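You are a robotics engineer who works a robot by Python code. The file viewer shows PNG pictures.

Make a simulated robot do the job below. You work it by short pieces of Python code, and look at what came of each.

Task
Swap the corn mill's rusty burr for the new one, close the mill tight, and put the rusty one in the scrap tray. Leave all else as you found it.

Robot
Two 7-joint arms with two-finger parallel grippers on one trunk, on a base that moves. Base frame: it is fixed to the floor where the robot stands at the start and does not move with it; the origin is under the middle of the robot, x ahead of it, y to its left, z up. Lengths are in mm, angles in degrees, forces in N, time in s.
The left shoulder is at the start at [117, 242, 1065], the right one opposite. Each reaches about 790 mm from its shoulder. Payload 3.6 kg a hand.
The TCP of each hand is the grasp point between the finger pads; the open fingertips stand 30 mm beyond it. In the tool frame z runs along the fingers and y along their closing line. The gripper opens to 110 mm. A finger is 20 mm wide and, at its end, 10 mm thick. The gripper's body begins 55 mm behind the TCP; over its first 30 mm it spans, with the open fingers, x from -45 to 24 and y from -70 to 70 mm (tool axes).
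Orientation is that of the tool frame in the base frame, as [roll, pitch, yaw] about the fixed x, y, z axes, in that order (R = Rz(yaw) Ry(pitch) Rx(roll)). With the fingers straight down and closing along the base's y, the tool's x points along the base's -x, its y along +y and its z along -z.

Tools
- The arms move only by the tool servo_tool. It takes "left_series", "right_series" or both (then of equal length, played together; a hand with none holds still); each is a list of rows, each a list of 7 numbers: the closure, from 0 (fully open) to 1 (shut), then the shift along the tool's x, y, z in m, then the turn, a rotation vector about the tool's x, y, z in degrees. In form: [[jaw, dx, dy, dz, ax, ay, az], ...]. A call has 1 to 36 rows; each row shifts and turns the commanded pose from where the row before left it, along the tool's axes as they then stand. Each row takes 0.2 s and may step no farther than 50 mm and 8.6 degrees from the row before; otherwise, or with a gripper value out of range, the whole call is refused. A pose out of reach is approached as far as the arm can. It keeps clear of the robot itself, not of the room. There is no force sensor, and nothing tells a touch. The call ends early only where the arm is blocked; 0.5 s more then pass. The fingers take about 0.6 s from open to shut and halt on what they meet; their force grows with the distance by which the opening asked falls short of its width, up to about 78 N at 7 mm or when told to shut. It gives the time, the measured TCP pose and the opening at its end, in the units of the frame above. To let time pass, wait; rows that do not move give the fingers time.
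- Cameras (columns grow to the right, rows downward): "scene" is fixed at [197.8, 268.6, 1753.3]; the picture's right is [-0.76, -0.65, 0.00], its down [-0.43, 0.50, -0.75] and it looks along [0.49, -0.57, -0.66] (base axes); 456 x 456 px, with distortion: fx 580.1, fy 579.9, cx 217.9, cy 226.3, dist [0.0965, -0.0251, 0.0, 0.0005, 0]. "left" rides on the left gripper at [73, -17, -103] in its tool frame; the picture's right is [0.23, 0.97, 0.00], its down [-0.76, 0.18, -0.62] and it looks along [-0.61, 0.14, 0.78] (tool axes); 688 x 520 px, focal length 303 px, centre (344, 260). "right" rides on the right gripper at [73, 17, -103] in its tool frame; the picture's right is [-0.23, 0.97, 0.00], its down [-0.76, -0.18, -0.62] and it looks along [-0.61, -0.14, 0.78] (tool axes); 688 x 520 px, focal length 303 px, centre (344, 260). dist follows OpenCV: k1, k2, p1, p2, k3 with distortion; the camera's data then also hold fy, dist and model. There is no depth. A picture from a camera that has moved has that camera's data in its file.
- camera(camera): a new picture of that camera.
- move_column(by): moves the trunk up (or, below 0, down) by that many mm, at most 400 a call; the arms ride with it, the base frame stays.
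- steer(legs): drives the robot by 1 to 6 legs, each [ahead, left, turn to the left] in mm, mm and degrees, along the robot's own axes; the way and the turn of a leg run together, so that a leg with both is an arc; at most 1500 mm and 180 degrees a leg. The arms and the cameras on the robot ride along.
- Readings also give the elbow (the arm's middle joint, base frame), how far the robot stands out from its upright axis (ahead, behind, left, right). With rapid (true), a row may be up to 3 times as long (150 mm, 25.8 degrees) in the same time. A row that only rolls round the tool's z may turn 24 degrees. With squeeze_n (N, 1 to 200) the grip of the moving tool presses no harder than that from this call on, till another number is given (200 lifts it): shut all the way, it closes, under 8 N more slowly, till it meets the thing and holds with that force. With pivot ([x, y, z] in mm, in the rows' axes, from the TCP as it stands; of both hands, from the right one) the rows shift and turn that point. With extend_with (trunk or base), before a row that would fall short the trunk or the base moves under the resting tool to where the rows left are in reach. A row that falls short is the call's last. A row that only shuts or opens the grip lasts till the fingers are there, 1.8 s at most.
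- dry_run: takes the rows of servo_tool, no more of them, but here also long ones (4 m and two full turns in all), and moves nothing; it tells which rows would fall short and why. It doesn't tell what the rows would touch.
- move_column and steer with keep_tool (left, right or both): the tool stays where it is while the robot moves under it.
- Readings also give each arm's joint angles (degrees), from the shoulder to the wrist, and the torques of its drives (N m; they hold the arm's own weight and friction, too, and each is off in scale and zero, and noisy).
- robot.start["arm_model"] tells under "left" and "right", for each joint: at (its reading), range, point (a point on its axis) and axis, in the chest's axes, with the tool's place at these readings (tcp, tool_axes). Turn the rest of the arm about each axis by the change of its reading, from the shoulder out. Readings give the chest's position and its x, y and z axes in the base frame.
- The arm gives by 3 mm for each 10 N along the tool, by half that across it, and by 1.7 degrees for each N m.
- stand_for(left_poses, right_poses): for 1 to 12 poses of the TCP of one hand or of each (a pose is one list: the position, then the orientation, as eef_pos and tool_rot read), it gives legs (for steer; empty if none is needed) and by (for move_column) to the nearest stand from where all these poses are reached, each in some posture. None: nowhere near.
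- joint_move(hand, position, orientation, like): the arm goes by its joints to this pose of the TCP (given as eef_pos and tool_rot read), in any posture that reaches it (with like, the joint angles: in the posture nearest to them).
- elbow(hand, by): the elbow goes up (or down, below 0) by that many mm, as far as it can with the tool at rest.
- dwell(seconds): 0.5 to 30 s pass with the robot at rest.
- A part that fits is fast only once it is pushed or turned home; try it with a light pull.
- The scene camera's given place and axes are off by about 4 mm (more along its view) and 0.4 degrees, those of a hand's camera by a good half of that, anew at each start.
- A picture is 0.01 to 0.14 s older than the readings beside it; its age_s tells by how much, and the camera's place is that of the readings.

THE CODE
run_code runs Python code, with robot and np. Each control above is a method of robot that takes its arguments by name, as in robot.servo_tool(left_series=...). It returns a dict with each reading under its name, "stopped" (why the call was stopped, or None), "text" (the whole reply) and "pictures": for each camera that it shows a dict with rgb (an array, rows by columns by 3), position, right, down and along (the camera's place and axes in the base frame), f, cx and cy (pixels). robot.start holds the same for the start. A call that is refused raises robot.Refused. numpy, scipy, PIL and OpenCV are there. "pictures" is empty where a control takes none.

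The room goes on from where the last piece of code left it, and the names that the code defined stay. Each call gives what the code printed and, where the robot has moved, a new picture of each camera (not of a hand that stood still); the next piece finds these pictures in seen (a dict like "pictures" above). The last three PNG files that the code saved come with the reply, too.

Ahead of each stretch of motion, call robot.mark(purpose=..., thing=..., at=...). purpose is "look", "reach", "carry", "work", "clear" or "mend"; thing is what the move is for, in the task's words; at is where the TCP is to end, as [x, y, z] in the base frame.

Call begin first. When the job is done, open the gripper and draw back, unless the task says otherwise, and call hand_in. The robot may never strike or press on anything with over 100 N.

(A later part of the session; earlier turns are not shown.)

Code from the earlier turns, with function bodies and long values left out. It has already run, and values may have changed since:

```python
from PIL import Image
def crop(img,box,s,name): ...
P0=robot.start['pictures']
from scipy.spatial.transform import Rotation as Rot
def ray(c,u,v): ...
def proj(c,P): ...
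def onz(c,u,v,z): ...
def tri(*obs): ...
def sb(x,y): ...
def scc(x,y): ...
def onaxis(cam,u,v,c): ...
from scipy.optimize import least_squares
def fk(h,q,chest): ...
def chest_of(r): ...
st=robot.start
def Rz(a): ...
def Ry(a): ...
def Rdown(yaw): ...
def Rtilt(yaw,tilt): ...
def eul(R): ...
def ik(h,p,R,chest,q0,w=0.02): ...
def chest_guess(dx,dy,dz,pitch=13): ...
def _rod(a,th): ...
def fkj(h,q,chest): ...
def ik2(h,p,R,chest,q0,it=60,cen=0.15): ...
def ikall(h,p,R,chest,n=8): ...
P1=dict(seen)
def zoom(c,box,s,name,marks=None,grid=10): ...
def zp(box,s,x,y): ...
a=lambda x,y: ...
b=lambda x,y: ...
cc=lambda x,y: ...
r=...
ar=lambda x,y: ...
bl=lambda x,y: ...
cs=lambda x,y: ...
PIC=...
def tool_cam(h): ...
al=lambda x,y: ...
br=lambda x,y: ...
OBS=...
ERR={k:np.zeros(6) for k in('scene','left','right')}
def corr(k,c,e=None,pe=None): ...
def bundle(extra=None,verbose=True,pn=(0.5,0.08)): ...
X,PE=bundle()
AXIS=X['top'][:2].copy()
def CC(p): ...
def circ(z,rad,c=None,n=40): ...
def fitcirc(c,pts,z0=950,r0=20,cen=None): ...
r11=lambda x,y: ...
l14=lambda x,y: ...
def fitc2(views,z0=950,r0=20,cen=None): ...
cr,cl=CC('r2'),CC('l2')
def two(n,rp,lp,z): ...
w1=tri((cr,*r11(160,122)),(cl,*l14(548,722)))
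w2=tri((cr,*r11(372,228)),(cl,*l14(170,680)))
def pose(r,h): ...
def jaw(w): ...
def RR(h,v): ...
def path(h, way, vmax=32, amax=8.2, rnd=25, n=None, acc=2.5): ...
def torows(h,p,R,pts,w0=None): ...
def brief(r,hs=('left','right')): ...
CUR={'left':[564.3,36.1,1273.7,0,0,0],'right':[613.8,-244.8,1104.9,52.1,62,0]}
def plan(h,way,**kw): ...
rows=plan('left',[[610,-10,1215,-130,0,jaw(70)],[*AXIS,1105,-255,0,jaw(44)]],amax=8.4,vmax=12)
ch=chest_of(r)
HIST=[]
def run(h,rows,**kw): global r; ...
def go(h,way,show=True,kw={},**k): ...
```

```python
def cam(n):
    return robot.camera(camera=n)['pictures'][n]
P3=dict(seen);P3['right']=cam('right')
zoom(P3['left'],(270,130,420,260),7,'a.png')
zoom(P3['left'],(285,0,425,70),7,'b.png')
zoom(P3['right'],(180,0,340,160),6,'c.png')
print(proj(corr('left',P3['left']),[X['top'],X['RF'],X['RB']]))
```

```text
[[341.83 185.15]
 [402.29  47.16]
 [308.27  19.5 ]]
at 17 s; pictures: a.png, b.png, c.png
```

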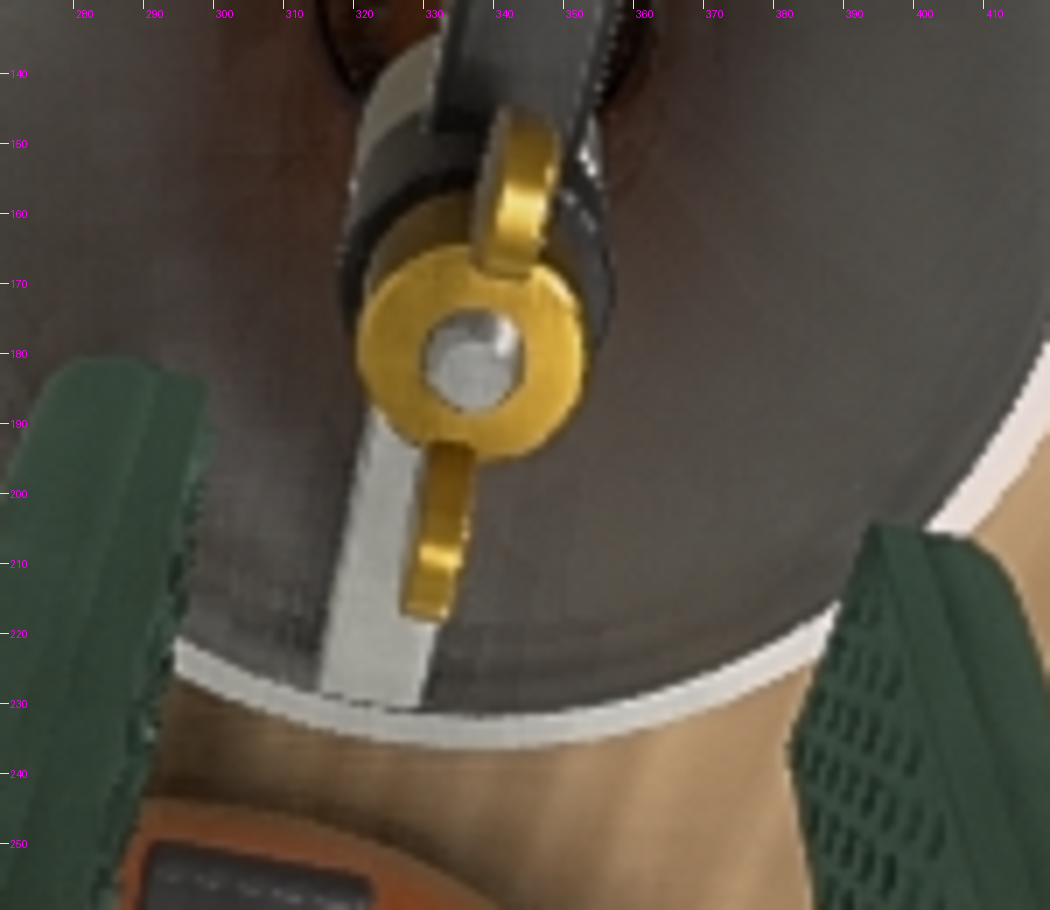

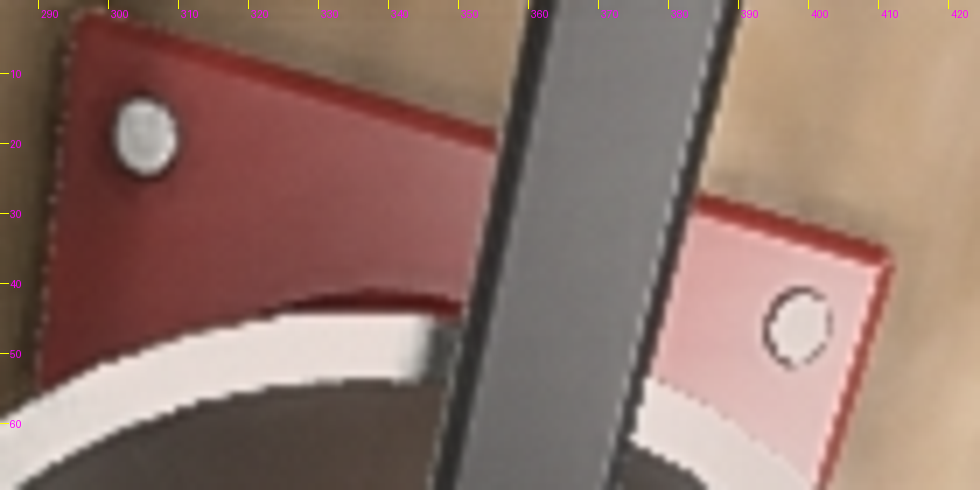

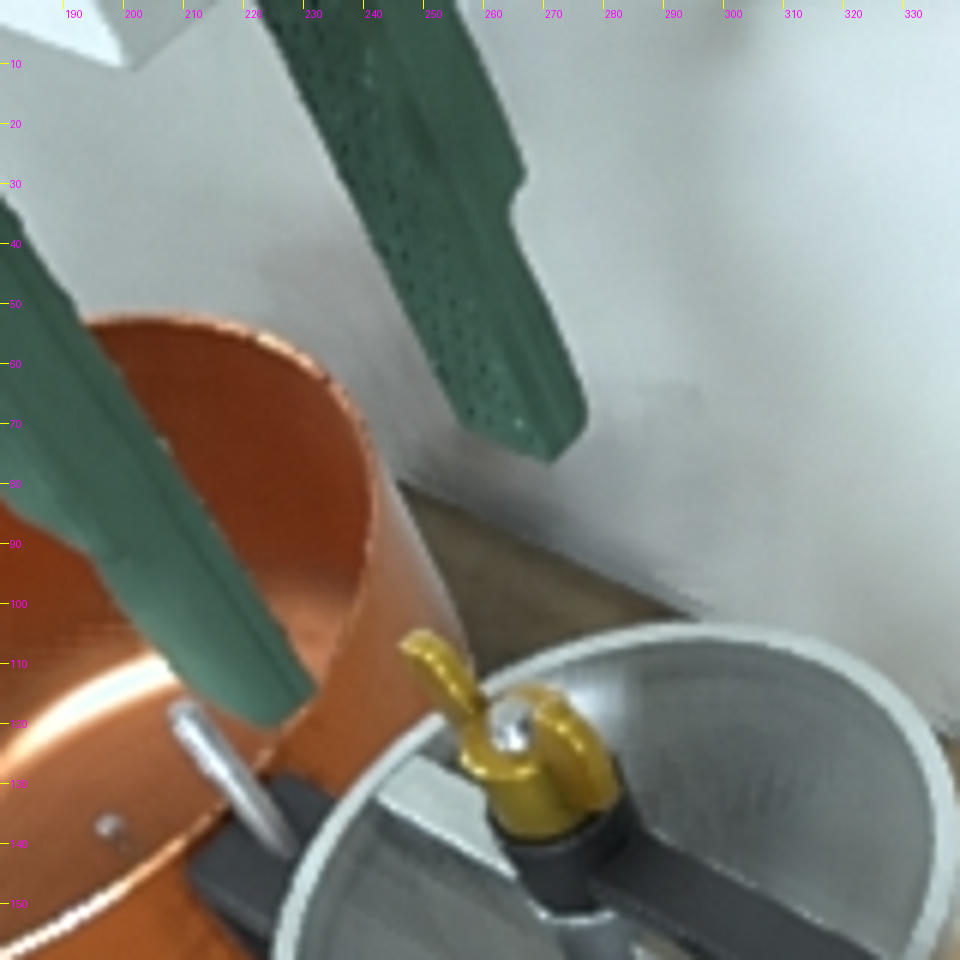

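```python
def enh(c,g=0.55):
    return (255*(c['rgb']/255.)**g).astype(np.uint8)
def mosaic(items,name,s=10,hw=32):
    ims=[]
    for c,(u,v) in items:
        zoom(enh(c),(u-hw//2-4,v-hw,u+hw//2+4,v+hw),s,'_t.png',grid=5);ims.append(Image.open('_t.png').copy())
    W=Image.new('RGB',(sum(i.width for i in ims),ims[0].height));x=0
    for i in ims: W.paste(i,(x,0));x+=i.width
    W.save(name);import os;os.remove('_t.png')
mosaic([(P1['left'],(222,187)),(P1['left'],(452,233)),(P3['left'],(294,202))],'a.png')
mosaic([(P1['right'],(228,229)),(P1['right'],(462,181)),(P3['left'],(390,220))],'b.png')
```

```text
at 17 s; pictures: a.png, b.png
```

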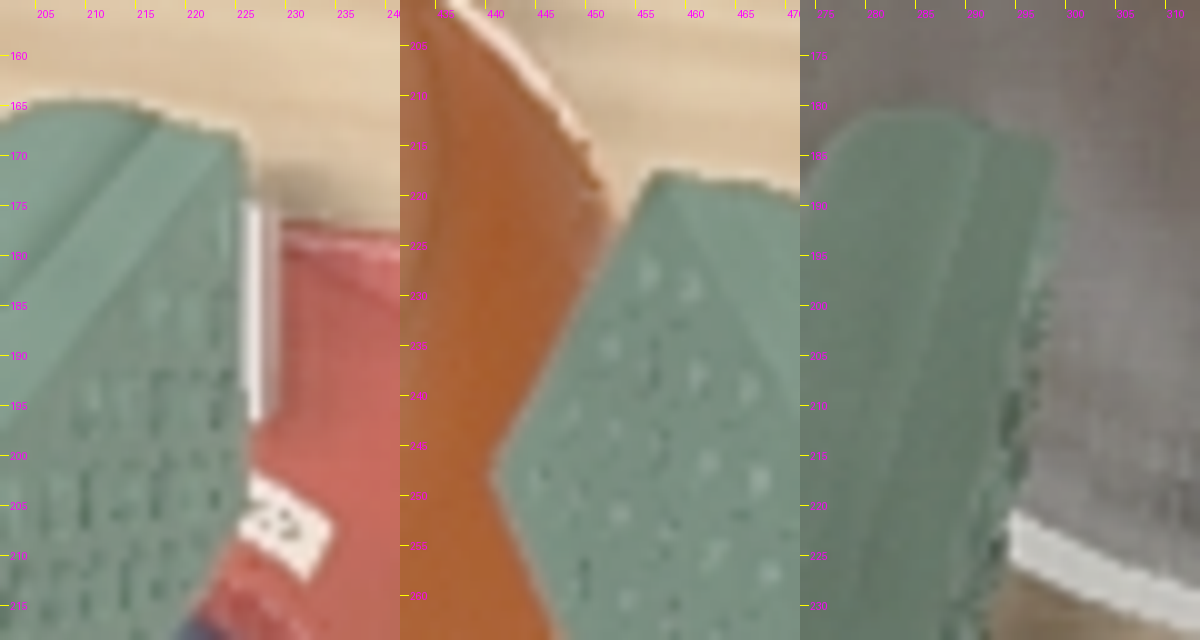

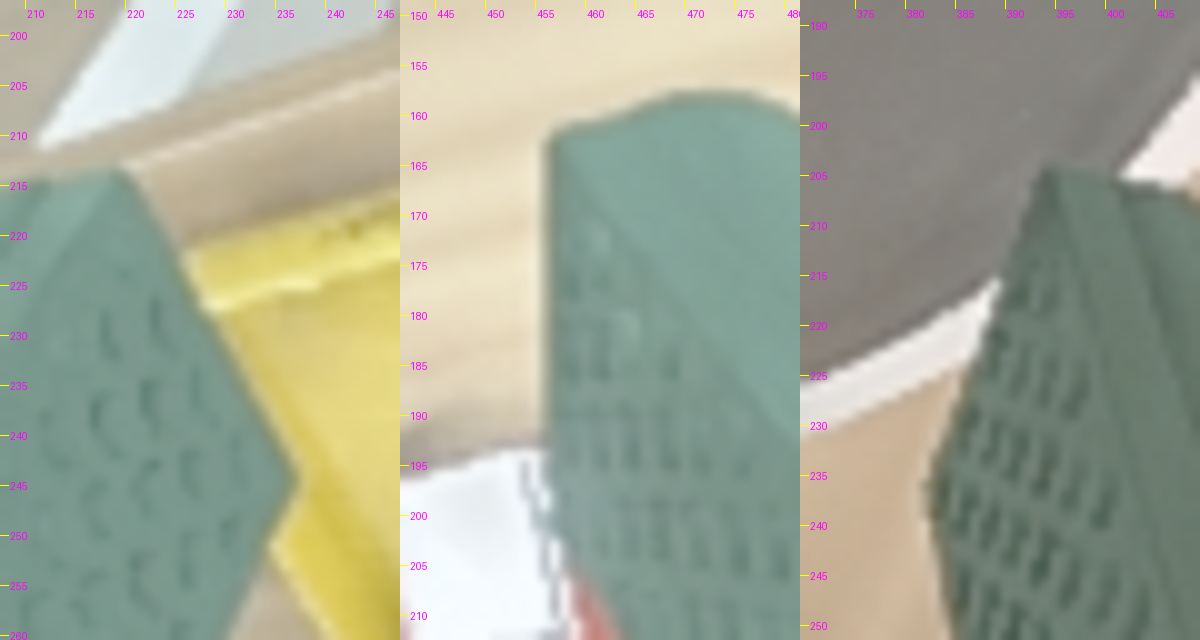

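```python
def tc(c,rr,h):
    p,R=pose(rr,h)
    return np.r_[R.T@(c['position']-p),R.T@c['along']*100,R.T@c['right']*100]
print(tc(P0['left'],st,'left'),tc(P3['left'],r,'left'),tc(P0['right'],st,'right'),tc(P3['right'],r,'right'),sep='\n')
rr=robot.camera(camera='left');print(rr.keys());print(rr['pictures']['left']['position'],P3['left']['position'],rr.get('left_eef_pos'))
```

```text
[  73.43  -16.69 -103.73  -60.73   14.04   78.19   22.72   97.39    0.16]
[  72.95  -16.22 -102.11  -60.67   14.09   78.23   22.88   97.35    0.2 ]
[  74.15   17.07 -103.63  -60.66  -14.04   78.26  -22.62   97.41   -0.06]
[  73.9    16.64 -104.5   -60.78  -14.09   78.15  -22.69   97.39   -0.09]
dict_keys(['stopped', 'text', 'taken', 'pictures'])
[ 692.3 -132.  1187.6] [ 692.3 -132.  1187.6] None
at 17 s; pictures: none, as the robot has not moved
```

```python
def nomcam(h):
    s=-1 if h=='left' else 1
    al_=np.array([-60.7,-14.06*s,78.21]);al_/=np.linalg.norm(al_)
    ri=np.array([-22.6*s,97.4,0.]);ri-=al_*(ri@al_);ri/=np.linalg.norm(ri)
    return dict(position=np.array([73.4,16.9*s,-103.4]),right=ri,down=np.cross(al_,ri),along=al_,f=302.9,cx=344.,cy=260.)
FING=[('left',110.2,1,-1,(226.0,168.2)),('left',110.2,1,1,(456.5,217.3)),('left',110.2,-1,1,(440.2,248)),('left',44.1,1,-1,(299.5,184)),('left',44.1,1,1,(393.6,204)),('left',44.1,-1,1,(381.8,236)),
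('right',110.1,1,-1,(219.2,213)),('right',110.1,-1,-1,(236.6,244.6)),('right',110.1,1,1,(455.2,161.7))]
for h in('left','right'):
    F=[q for q in FING if q[0]==h]
    def f(x): 
        c=corr(h,nomcam(h),x[:6]);return np.concatenate([(proj(c,[sx*10,sy*w/2,x[6]])-uv)/.4 for _,w,sx,sy,uv in F]+[x[:6]/[3,3,5,.25,.25,.25],[(x[6]-30)/.5]])
    s=least_squares(f,[0,0,0,0,0,0,30]);print(h,s.x,s.fun)
```

```text
left [ 0.38 -1.52  4.12 -0.22 -0.05  0.19 29.94] [-0.17  0.09  1.56 -1.7  -0.12  1.36  3.05 -0.28 -1.49 -2.   -3.16  2.81
  0.13 -0.51  0.82 -0.88 -0.19  0.78 -0.12]
right [ 3.79  0.36  7.91 -0.11  0.11 -0.11 29.94] [-0.86 -1.76  1.44  1.92 -0.35 -0.01  1.26  0.12  1.58 -0.42  0.46 -0.45
 -0.11]
at 17 s; pictures: none, as the robot has not moved
```

```python
l7=lambda x,y:zp((270,130),7,x,y);l7b=lambda x,y:zp((285,0),7,x,y);r6=lambda x,y:zp((180,0),6,x,y)
PIC['l3']=('left',P3['left'])
OBS+=[('top','l3',l7(473,362)),('RB','l3',l7b(146,137)),('RF','l3',l7b(799,327))]
TOOLOBS=[] # (picture, hand, camera picture of that hand, width, sx, sy, uv)
TOOLOBS+=[('r2','l3',44.1,1,-1,r6(549,463)),('r2','l3',44.1,-1,-1,r6(462,426)),('r2','l3',44.1,1,1,r6(317,692))]
TOOLOBS+=[('S','r2',110.1,1,1,zp((190,200),8,99,337)),('S','r2',110.1,-1,1,zp((190,200),8,143,394))]
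def tool_of(h,c,pe=None):
    c=corr(h,c,np.zeros(6),pe);n=nomcam(h)
    R=np.array([c['right'],c['down'],c['along']]).T@np.array([n['right'],n['down'],n['along']])
    return c['position']-R@n['position'],R
def bundle(extra=None,verbose=True,pn=(0.6,0.1)):
    global G
    names=sorted({o[0] for o in OBS});pk=[k for k in PIC if PIC[k][0]!='scene']
    X0=[X[nm] if nm in X else (tri(*[(PIC[p][1],*uv) for n,p,uv in OBS if n==nm])[0] if sum(o[0]==nm for o in OBS)>1 else np.array([*AXIS,900.])) for nm in names]
    cams=['scene','left','right']
    def un(x):
        E=dict(zip(cams,x[:18].reshape(3,6)));PE=dict(zip(pk,x[18:18+6*len(pk)].reshape(-1,6)))
        return E,PE,dict(zip(names,x[18+6*len(pk):-3].reshape(-1,3))),x[-3:]
    def f(x):
        E,PE,Y,g=un(x);C={p:corr(k,c,E[k],PE.get(p)) for p,(k,c) in PIC.items()}
        res=[(proj(C[p],Y[n])-uv)/0.4 for n,p,uv in OBS]
        tp=lambda w,sx,sy:np.array([sx*g[0],sy*(w/2+g[1]),g[2]])
        N={h:corr(h,nomcam(h),E[h]) for h in('left','right')}
        res+=[(proj(N[h],tp(w,sx,sy))-uv)/.5 for h,w,sx,sy,uv in FING]
        for p,q,w,sx,sy,uv in TOOLOBS:
            o,R=tool_of(PIC[q][0],PIC[q][1],PE[q]);res.append((proj(C[p],o+R@tp(w,sx,sy))-uv)/.6)
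        res+=[E['scene']/[4,4,7,.4,.4,.4],E['left']/[2.3,2.3,4,.25,.25,.25],E['right']/[2.3,2.3,4,.25,.25,.25],(g-[9.5,0,30])/[1,.7,1.5]]
        res+=[PE[p]/np.repeat(pn,3) for p in pk]
        res.append(np.array([Y[n][2]-Y['RF'][2] for n in('LF','LB','RB')])/.2)
        res.append(((Y['RF']+Y['LB']+Y['LF']+Y['RB'])/4-Y['top'])[:2]/.3)
        res.append(np.array([Y[n][2]-Y['pad1'][2] for n in('pad2','pad3')])/.3)
        if extra: res.append(extra(E,Y))
        return np.concatenate(res)
    s=least_squares(f,np.r_[np.ravel([ERR[k] for k in cams]),np.zeros(6*len(pk)),np.ravel(X0),9.5,0,30],loss='soft_l1',f_scale=2,max_nfev=25)
    E,PE,Y,G=un(s.x);rr=s.fun[:2*len(OBS)].reshape(-1,2)*.4
    if verbose:
        print('rms',np.sqrt((rr**2).mean()),[(o[0],o[1],e.round(1)) for o,e in zip(OBS,rr) if np.abs(e).max()>1],'G',G)
        print(s.fun[2*len(OBS):2*(len(OBS)+len(FING)+len(TOOLOBS))]*.5)
        for k in E: print(k,E[k])
        for k in PE: print(k,PE[k])
        print({k:Y[k].round(1).tolist() for k in Y})
    ERR.update(E);return Y,PE
X,PE=bundle()
```

```text
rms 0.2249354078339761 [('knob', 'S', array([-1.1, -0.3]))] G [ 9.66  0.88 29.31]
[-0.18  0.14 -0.03  0.02  0.07 -0.3  -0.07 -0.03  0.07 -0.01 -0.18  0.27
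 -0.1  -0.04  0.03 -0.14  0.12  0.1  -0.04  0.59 -0.57  0.17  0.18 -0.01
  0.31  0.3   0.28 -0.  ]
scene [ 0.56 -2.77  3.96  0.13  0.3  -0.11]
left [-0.22 -0.    1.47 -0.    0.21  0.1 ]
right [ 3.84  1.39  5.5  -0.09  0.09  0.02]
r0 [-0.03 -0.3   0.02  0.08 -0.01 -0.02]
l0 [ 0.04 -0.23 -0.04  0.04  0.01  0.02]
r1 [ 0.09  0.07 -0.04 -0.03  0.03 -0.01]
l1 [ 0.14 -0.02  0.22 -0.03  0.03 -0.  ]
r2 [ 0.09  0.03  0.28 -0.05 -0.01 -0.  ]
l2 [ 0.01 -0.1   0.08 -0.02 -0.01  0.01]
l3 [-0.12  0.28 -1.1   0.02  0.    0.02]
{'LB': [711.5, 6.5, 810.1], 'LF': [615.5, -4.2, 810.1], 'RB': [725.1, -118.6, 810.1], 'RF': [629.7, -129.7, 810.1], 'knob': [684.0, -175.3, 1042.0], 'new': [766.4, -490.3, 858.6], 'pad1': [710.7, -479.0, 813.5], 'pad2': [773.6, -433.7, 813.5], 'pad3': [819.5, -498.1, 813.5], 'sheet': [748.2, -163.4, 1081.7], 'shelf': [737.9, -135.4, 1068.5], 'sp1': [628.9, -80.5, 855.8], 'sp2': [623.8, -51.6, 857.7], 'sp3': [592.6, -84.2, 843.3], 'tabB': [921.1, -599.1, 795.6], 'top': [670.4, -61.6, 1023.9]}
at 17 s; pictures: none, as the robot has not moved
```

```python
AXIS=X['top'][:2].copy();cr,cl=CC('r2'),CC('l2')
two('nut top',[(240,345),(270,377),(320,386),(375,370)],[(278,610),(330,545),(410,560),(472,612),(400,757),(320,722)],1025)
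two('nut bot',[(315,470),(370,497),(430,485)],[(390,500),(450,510),(500,555)],1010)
two('crank bot',[(380,615),(440,634),(500,625)],[(400,413),(470,415),(540,460),(575,520)],995)
print(tool_of('left',P3['left'],PE['l3'])[0],r['left_eef_pos'])
c3=CC('l3');w1=onz(c3,*l7(530,110),1030);w2=onz(c3,*l7(424,618),1030);print(w1,w2,np.degrees(np.arctan2(*(w2-w1)[1::-1])))
go('left',[[*AXIS,1042.5,-263.7,0,jaw(34)]],vmax=12,acc=2)
cR=cam('right');zoom(cR,(215,70,315,170),9,'a.png',grid=5)
```

```text
nut top (array([1022.8,    9.6]), np.float64(0.7))
nut bot (array([1009.7,    8.9]), np.float64(0.5))
crank bot (array([995. ,  11.2]), np.float64(0.3))
[ 667.02  -61.31 1085.4 ] [667.5, -61.2, 1085.7]
[ 673.72  -84.09 1030.  ] [ 667.79  -40.87 1030.  ] 97.8116536440265
t 19.4 stopped None
left [669.3, -61.1, 1041.8] [-179.9, 0.1, -83.6] w 34.1 
   q [69.3, 5.1, -58.5, 77.7, 112.3, -141.6, -148.7] tq [16.3, -2.3, 4.8, 3.6, 0.03, -0.07, 0.02]
at 19 s; pictures: scene, left, a.png
```

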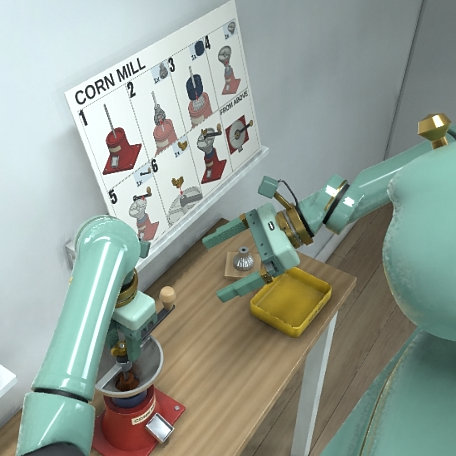

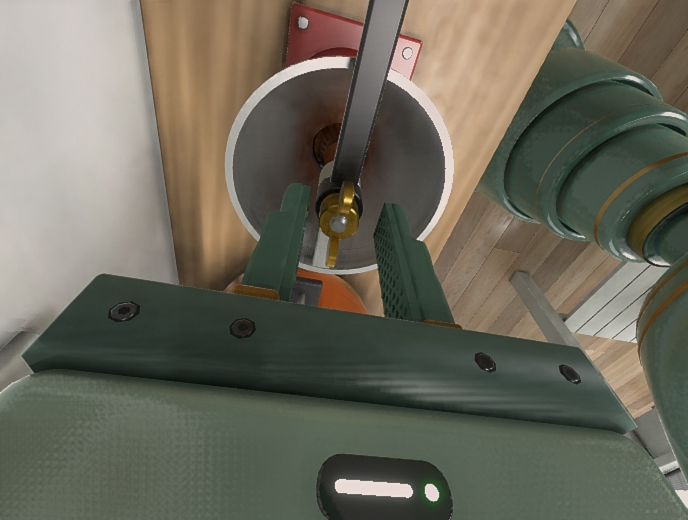

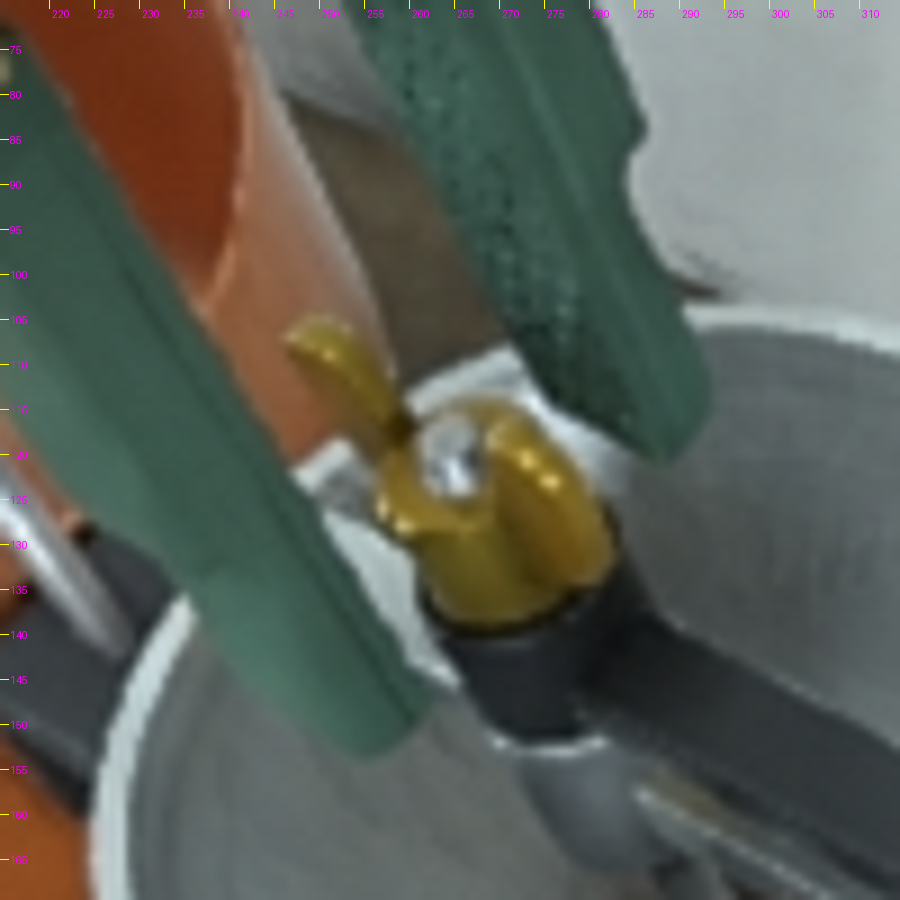

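```python
P4=dict(seen)
NL=corr('left',nomcam('left'));NR=corr('right',nomcam('right'))
zoom(enh(P4['left'],.7),(290,170,400,280),9,'a.png',marks=proj(NL,[[0,0,z] for z in(10,14,18,22,26,30)]),grid=5)
print(proj(NL,[[0,0,z] for z in(10,14,18,22,26,30)]))
print(proj(corr('left',P4['left']),X['top']),tool_of('left',P4['left'])[0])
```

```text
[[343.11 233.46]
 [343.09 228.56]
 [343.08 223.89]
 [343.07 219.41]
 [343.06 215.13]
 [343.05 211.03]]
[339.45 219.97] [ 668.61  -61.6  1044.31]
at 19 s; pictures: a.png
```

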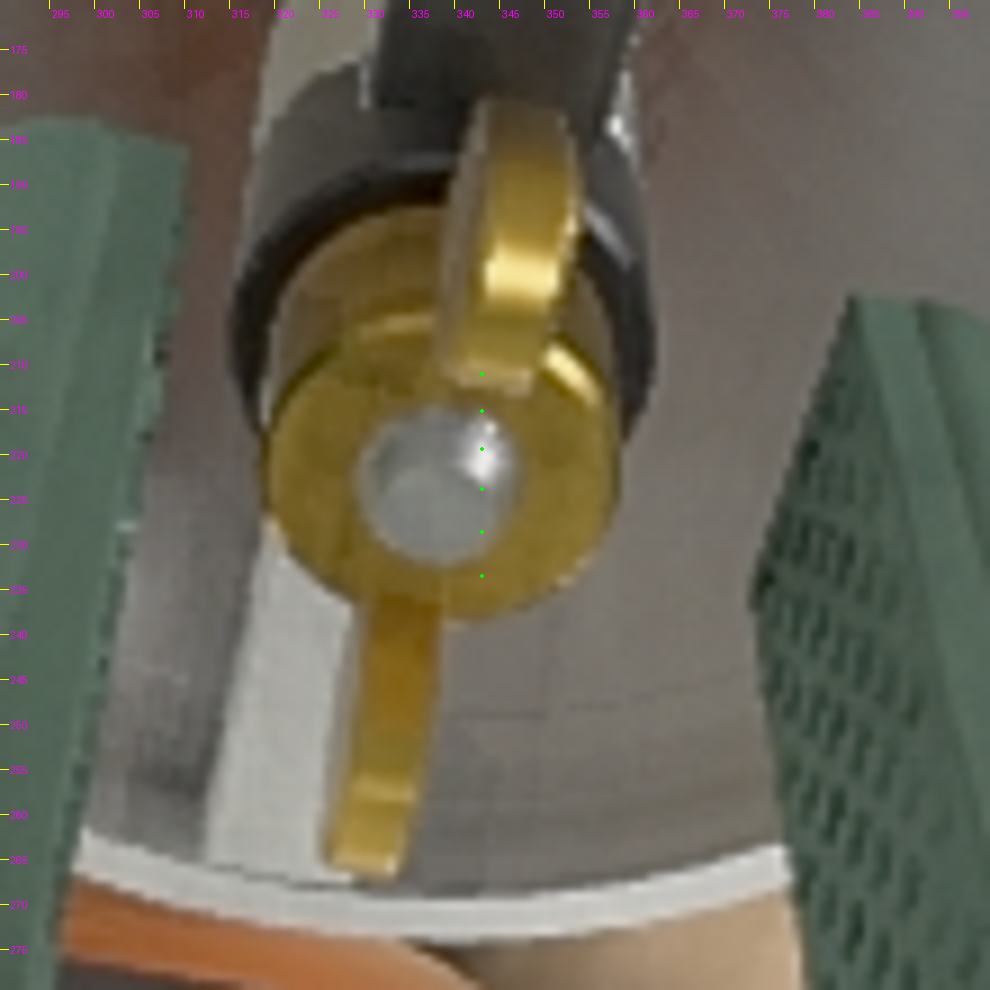

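```python
run('left',[[jaw(26),0,-.002,0,0,0,0],[1,0,0,0,0,0,0]]);brief(r,('left',))
cL=cam('left');print(tool_of('left',cL)[0]);P5=cL
if 15<r['left_gripper_width']<20:
    robot.mark(purpose="work",thing="wing nut",at=[671,-61.5,1043])
    run('left',[[1,0,0,-.0001,0,0,-a_] for a_ in(6,12,18,18,18,18)]);brief(r,('left',))
    cL=cam('left');print(tool_of('left',cL)[0])
cR=cam('right');zoom(cR,(215,70,395,220),6,'a.png',grid=10)
zoom(enh(P5,.7),(290,170,400,280),9,'b.png',marks=proj(NL,[[0,0,z] for z in(10,14,18,22,26,30)]),grid=5)
zoom(enh(cL,.7),(290,170,400,280),9,'c.png',marks=proj(NL,[[0,0,z] for z in(10,14,18,22,26,30)]),grid=5)
```

```text
t 20.0 stopped None
left [672.3, -62.0, 1043.3] [-179.8, 0.1, -83.6] w 16.8 
   q [69.3, 4.9, -58.3, 77.1, 111.9, -141.6, -149.4] tq [16.62, -2.44, 5.37, 3.45, -0.28, 0.15, -0.05]
[ 671.07  -60.58 1043.8 ]
t 21.6 stopped None
left [672.4, -61.9, 1043.6] [-179.9, 0.0, 6.3] w 16.8 
   q [77.7, 8.9, -71.7, 77.0, 114.0, -125.6, -65.8] tq [18.23, -0.34, 6.49, 1.84, -0.68, -0.04, 0.01]
[ 670.42  -60.52 1043.75]
at 22 s; pictures: scene, left, a.png, b.png, c.png
```

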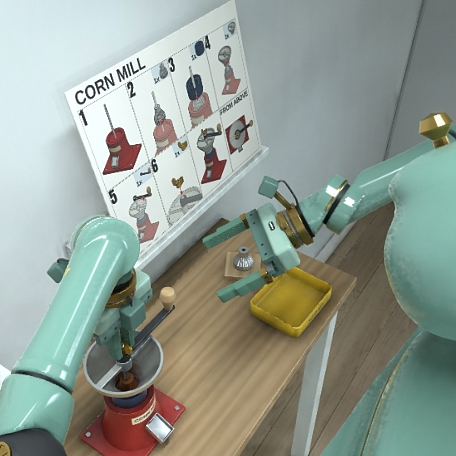

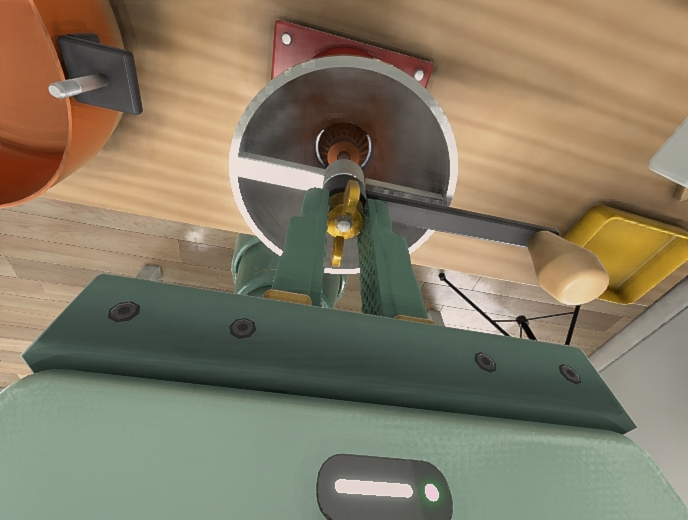

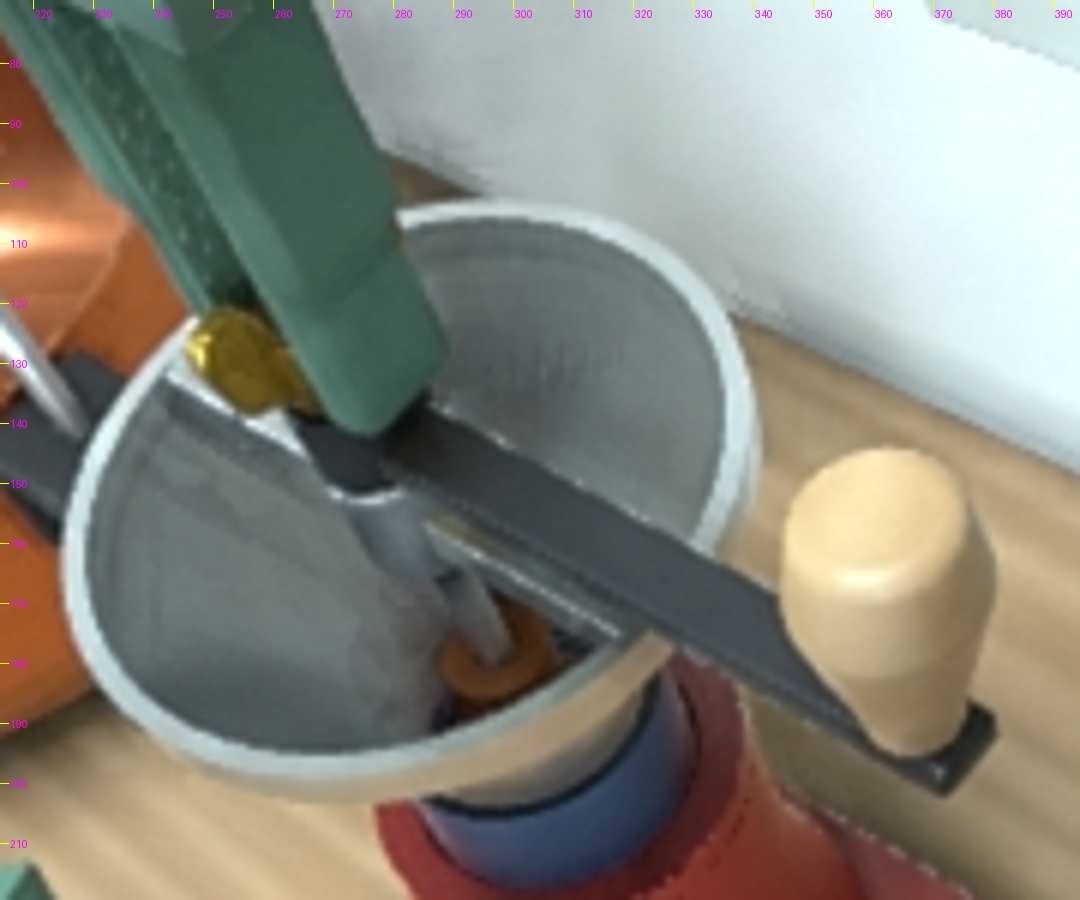

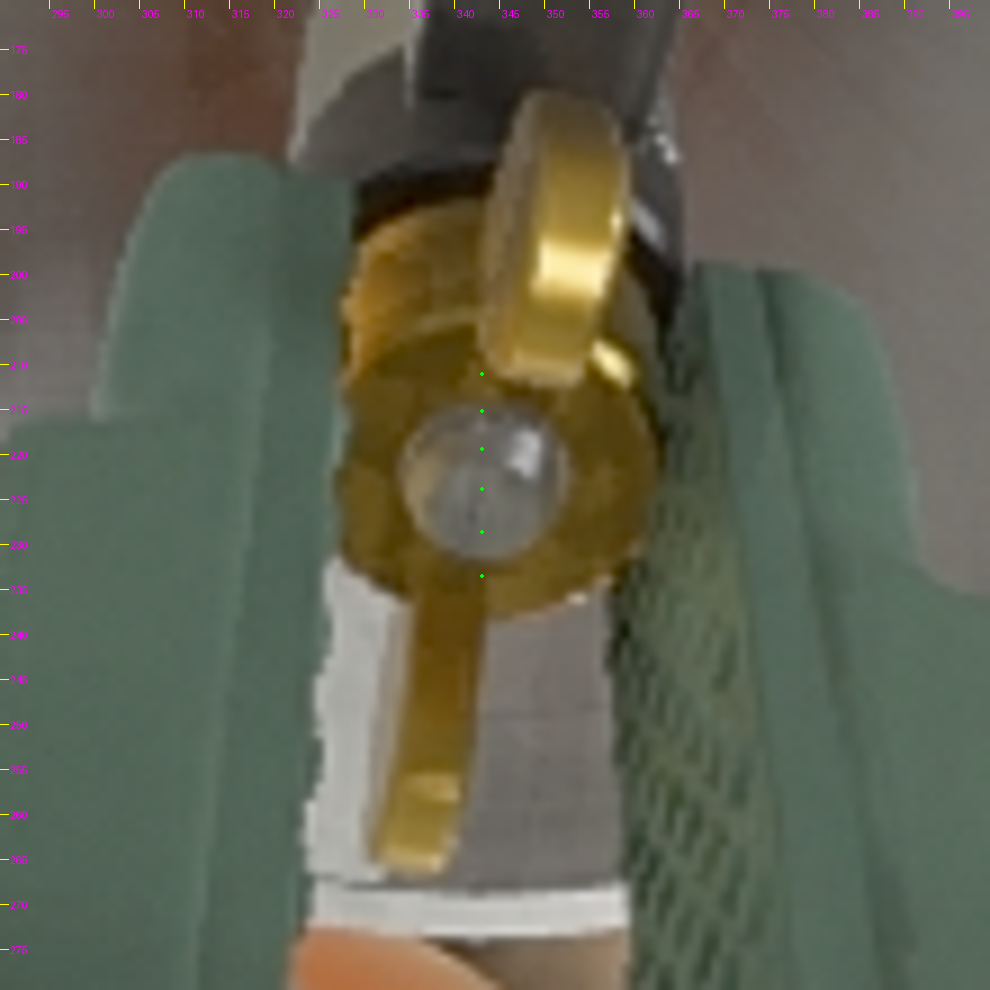

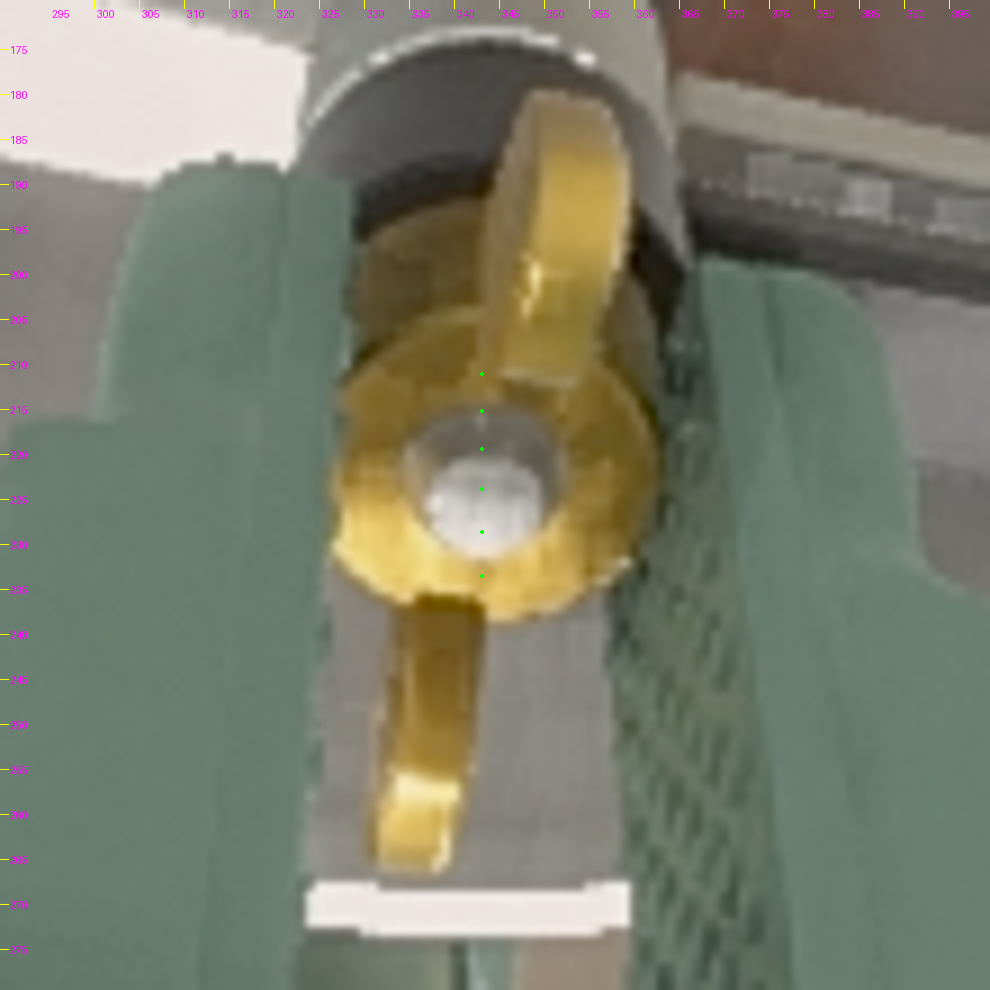

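```python
print([l for l in r['text'].split('\n') if 'allow' in l])
def spin(total,j,rise=0,vmax=23):
    n=int(np.ceil(abs(total)/vmax+1.2));k=np.arange(n)+.5;v=np.minimum(1,np.minimum(k,n-k)/1.2);v=v/v.sum()
    return [[j,0,0,float(-rise*q/1000),0,0,float(-total*q)] for q in v]   # total>0: counter-clockwise from above
rows=spin(270,1,1.5);print(robot.dry_run(left_series=rows)['text'],np.abs(rows).max())
run('left',rows);brief(r,('left',));print([l for l in r['text'].split('\n') if 'allow' in l])
def nutlook():
    cL=cam('left');print('cam tcp',tool_of('left',cL)[0])
    cR=cam('right');zoom(cR,(235,90,315,170),10,'a.png',grid=5)
    zoom(enh(cL,.7),(300,165,390,275),9,'b.png',marks=proj(NL,[[0,0,z] for z in(10,14,18,22,26,30)]),grid=5)
    return cL,cR
_=nutlook()
```

```text
["left joints allow a turn about the tool's z of: [120.0, -280.0]"]
every row is in reach 22.816901408450704
t 24.7 stopped None
left [670.7, -61.1, 1044.1] [179.9, -0.3, -83.3] w 16.8 
   q [116.9, 0.3, -132.6, 77.2, 145.6, -68.1, 172.7] tq [18.47, 1.93, 3.84, -5.52, -0.76, 0.11, 0.06]
["left joints allow a turn about the tool's z of: [360.0, -10.0]"]
cam tcp [ 670.48  -61.09 1045.28]
at 25 s; pictures: scene, left, a.png, b.png
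```

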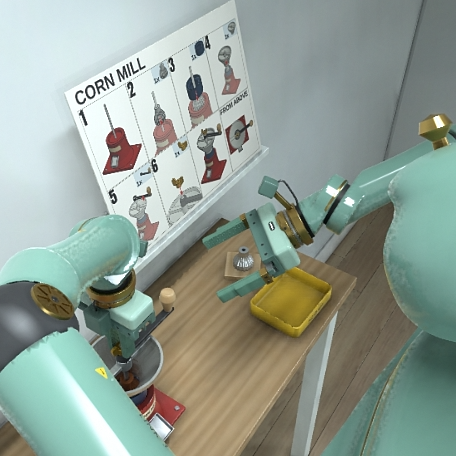

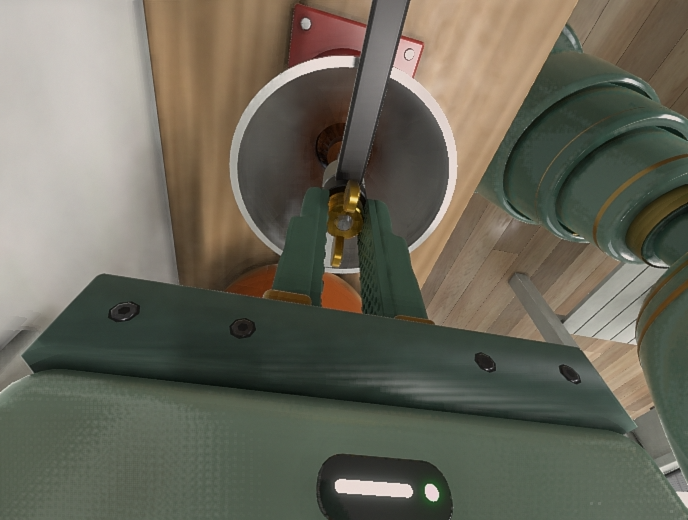

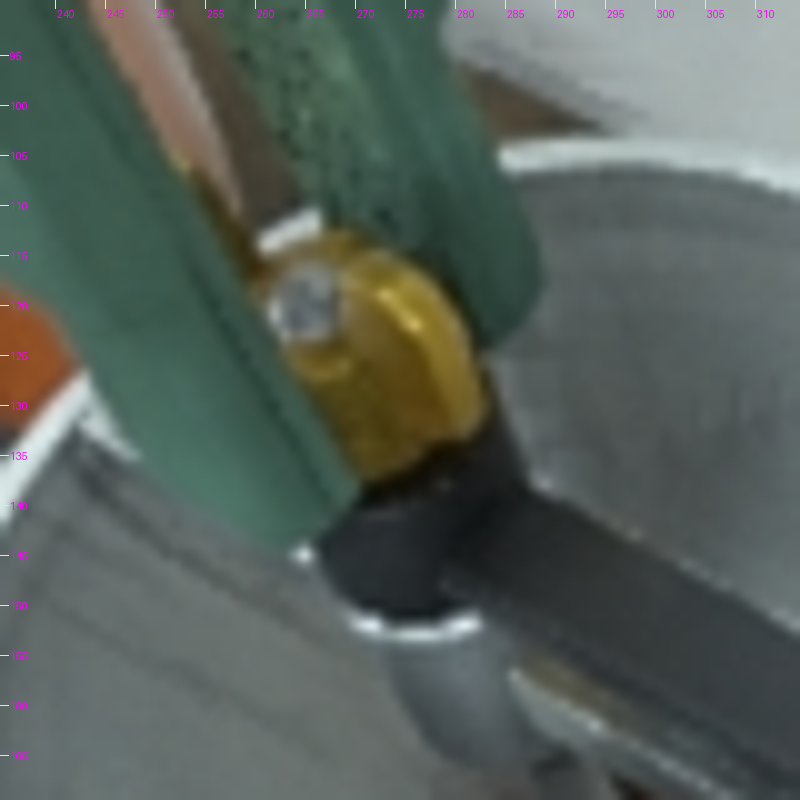

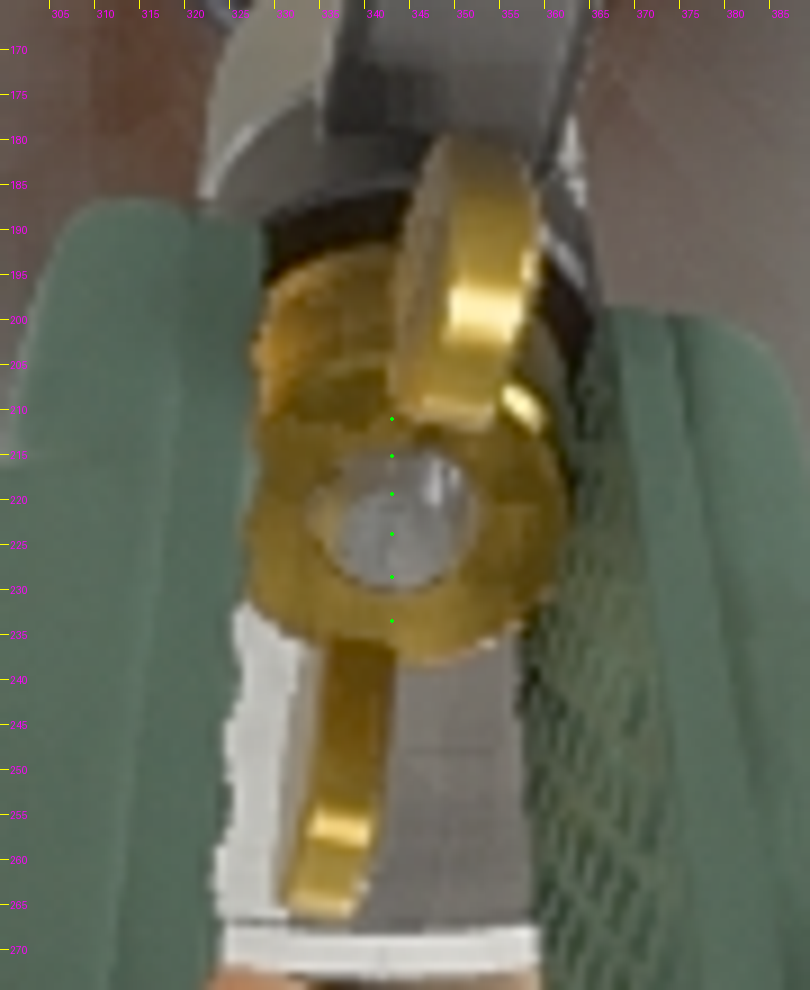

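```python
c_before=_
run('left',[[1,0,0,-.003,0,0,0]]);brief(r,('left',));_=nutlook()
```

```text
t 25.1 stopped None
left [670.8, -61.1, 1044.1] [179.9, -0.3, -83.3] w 16.8 
   q [117.0, 0.4, -132.7, 77.4, 145.5, -68.0, 172.8] tq [21.65, 3.08, 5.28, -6.45, -0.84, 0.05, 0.08]
cam tcp [ 670.45  -61.17 1045.21]
at 25 s; pictures: scene, a.png, b.png
```

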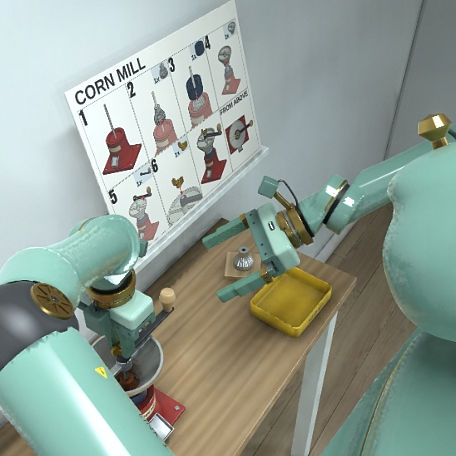

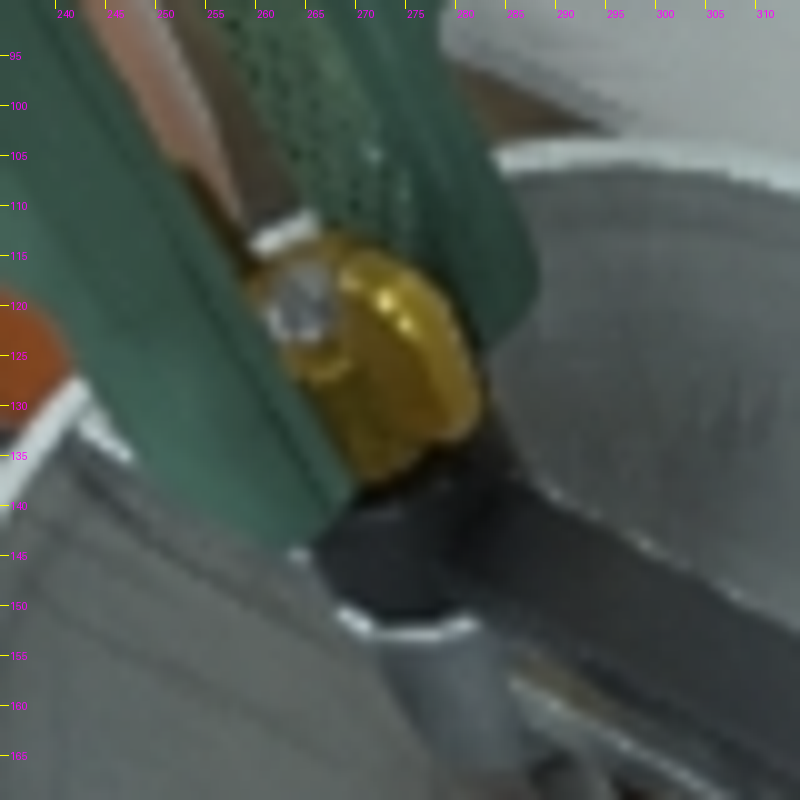

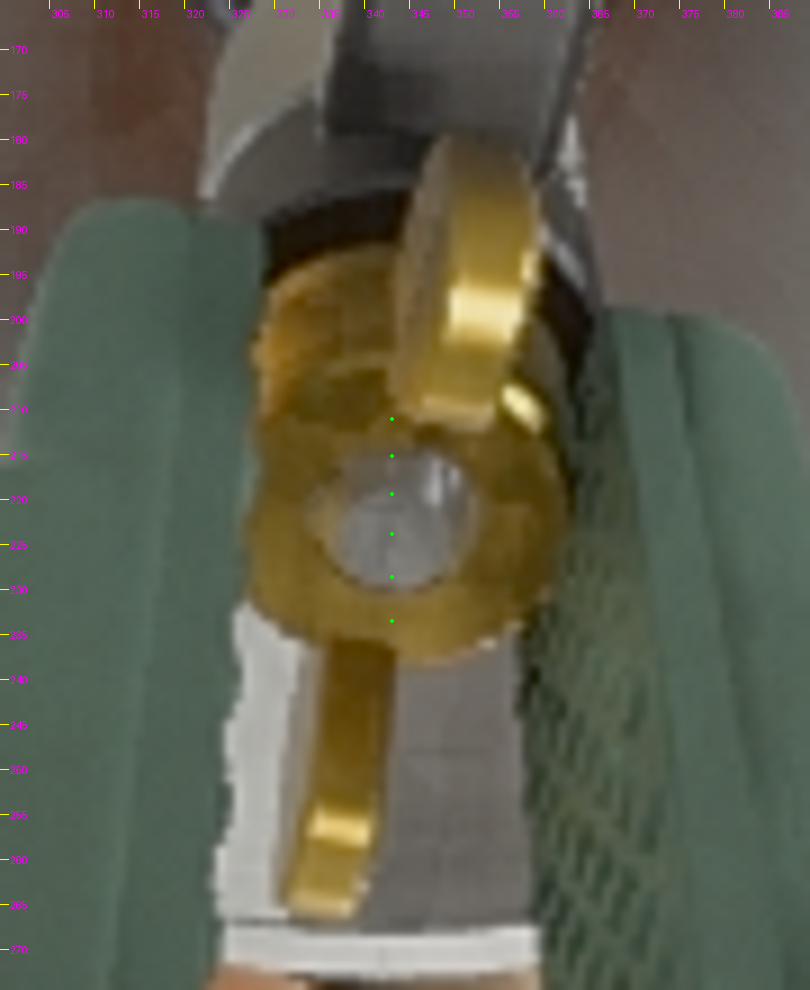

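```python
rows=[[jaw(60),0,0,.003,0,0,0]]+spin(-360,jaw(60))
rows[-1][0]=jaw(40)
run('left',rows);brief(r,('left',))
cL=cam('left');tp=tool_of('left',cL)[0];print(tp)
zoom(enh(cL,.7),(300,165,390,275),9,'c.png',marks=proj(NL,[[0,0,z] for z in(10,14,18,22,26,30)]),grid=5)
```

```text
t 29.5 stopped None
left [672.2, -61.1, 1044.0] [-179.6, 0.0, -83.6] w 40.2 
   q [76.0, 8.2, -69.3, 77.0, 112.8, -127.8, -155.1] tq [16.82, -2.17, 6.02, 1.86, -0.05, -0.02, 0.0]
[ 672.04  -61.76 1044.75]
at 30 s; pictures: scene, left, c.png
```

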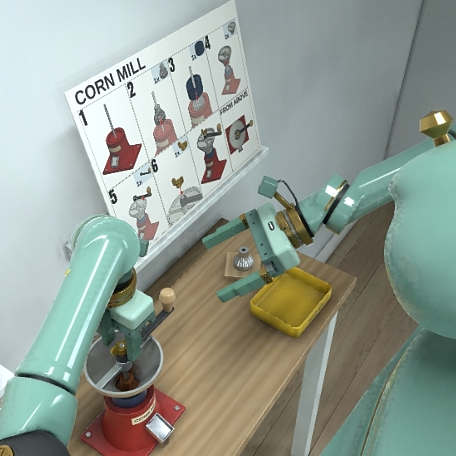

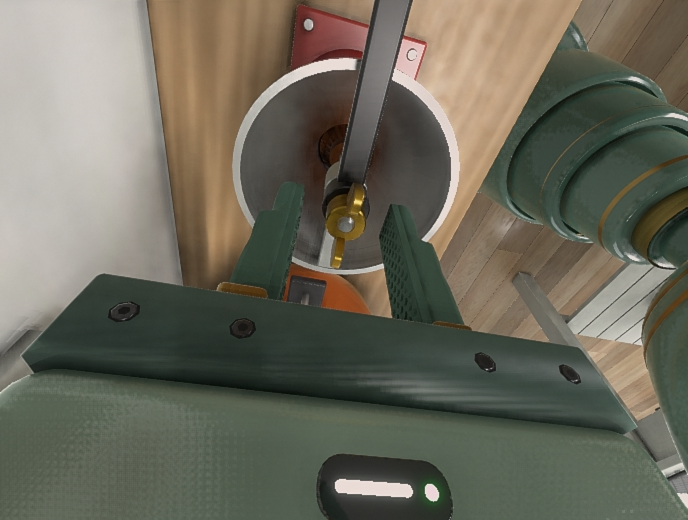

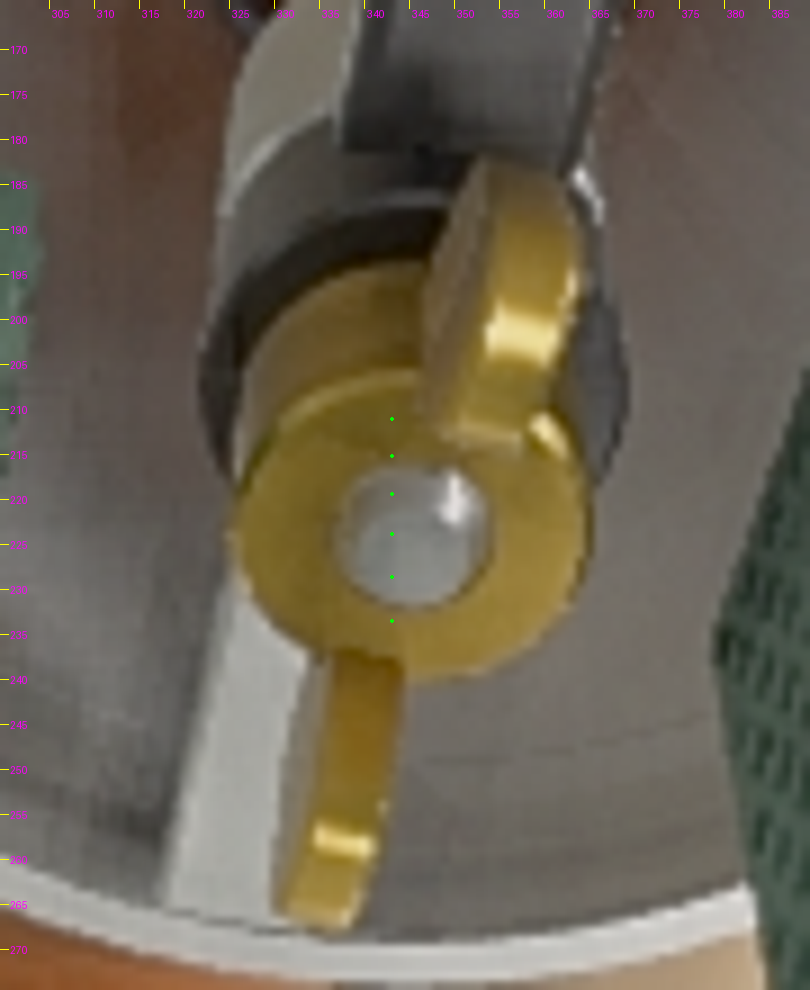

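```python
run('left',[[jaw(28),-.0003,.0009,-.0005,0,0,0],[1,0,0,0,0,0,0]]+spin(360,1,4.0));brief(r,('left',));_=nutlook()
```

```text
t 33.9 stopped None
left [671.0, -62.7, 1045.3] [180.0, -0.1, -83.5] w 17.2 
   q [116.9, 0.5, -132.1, 77.3, 145.1, -68.7, 173.2] tq [22.01, 3.51, 5.77, -5.46, -0.41, -0.7, 0.04]
cam tcp [ 669.92  -62.1  1047.41]
at 34 s; pictures: scene, left, a.png, b.png
```

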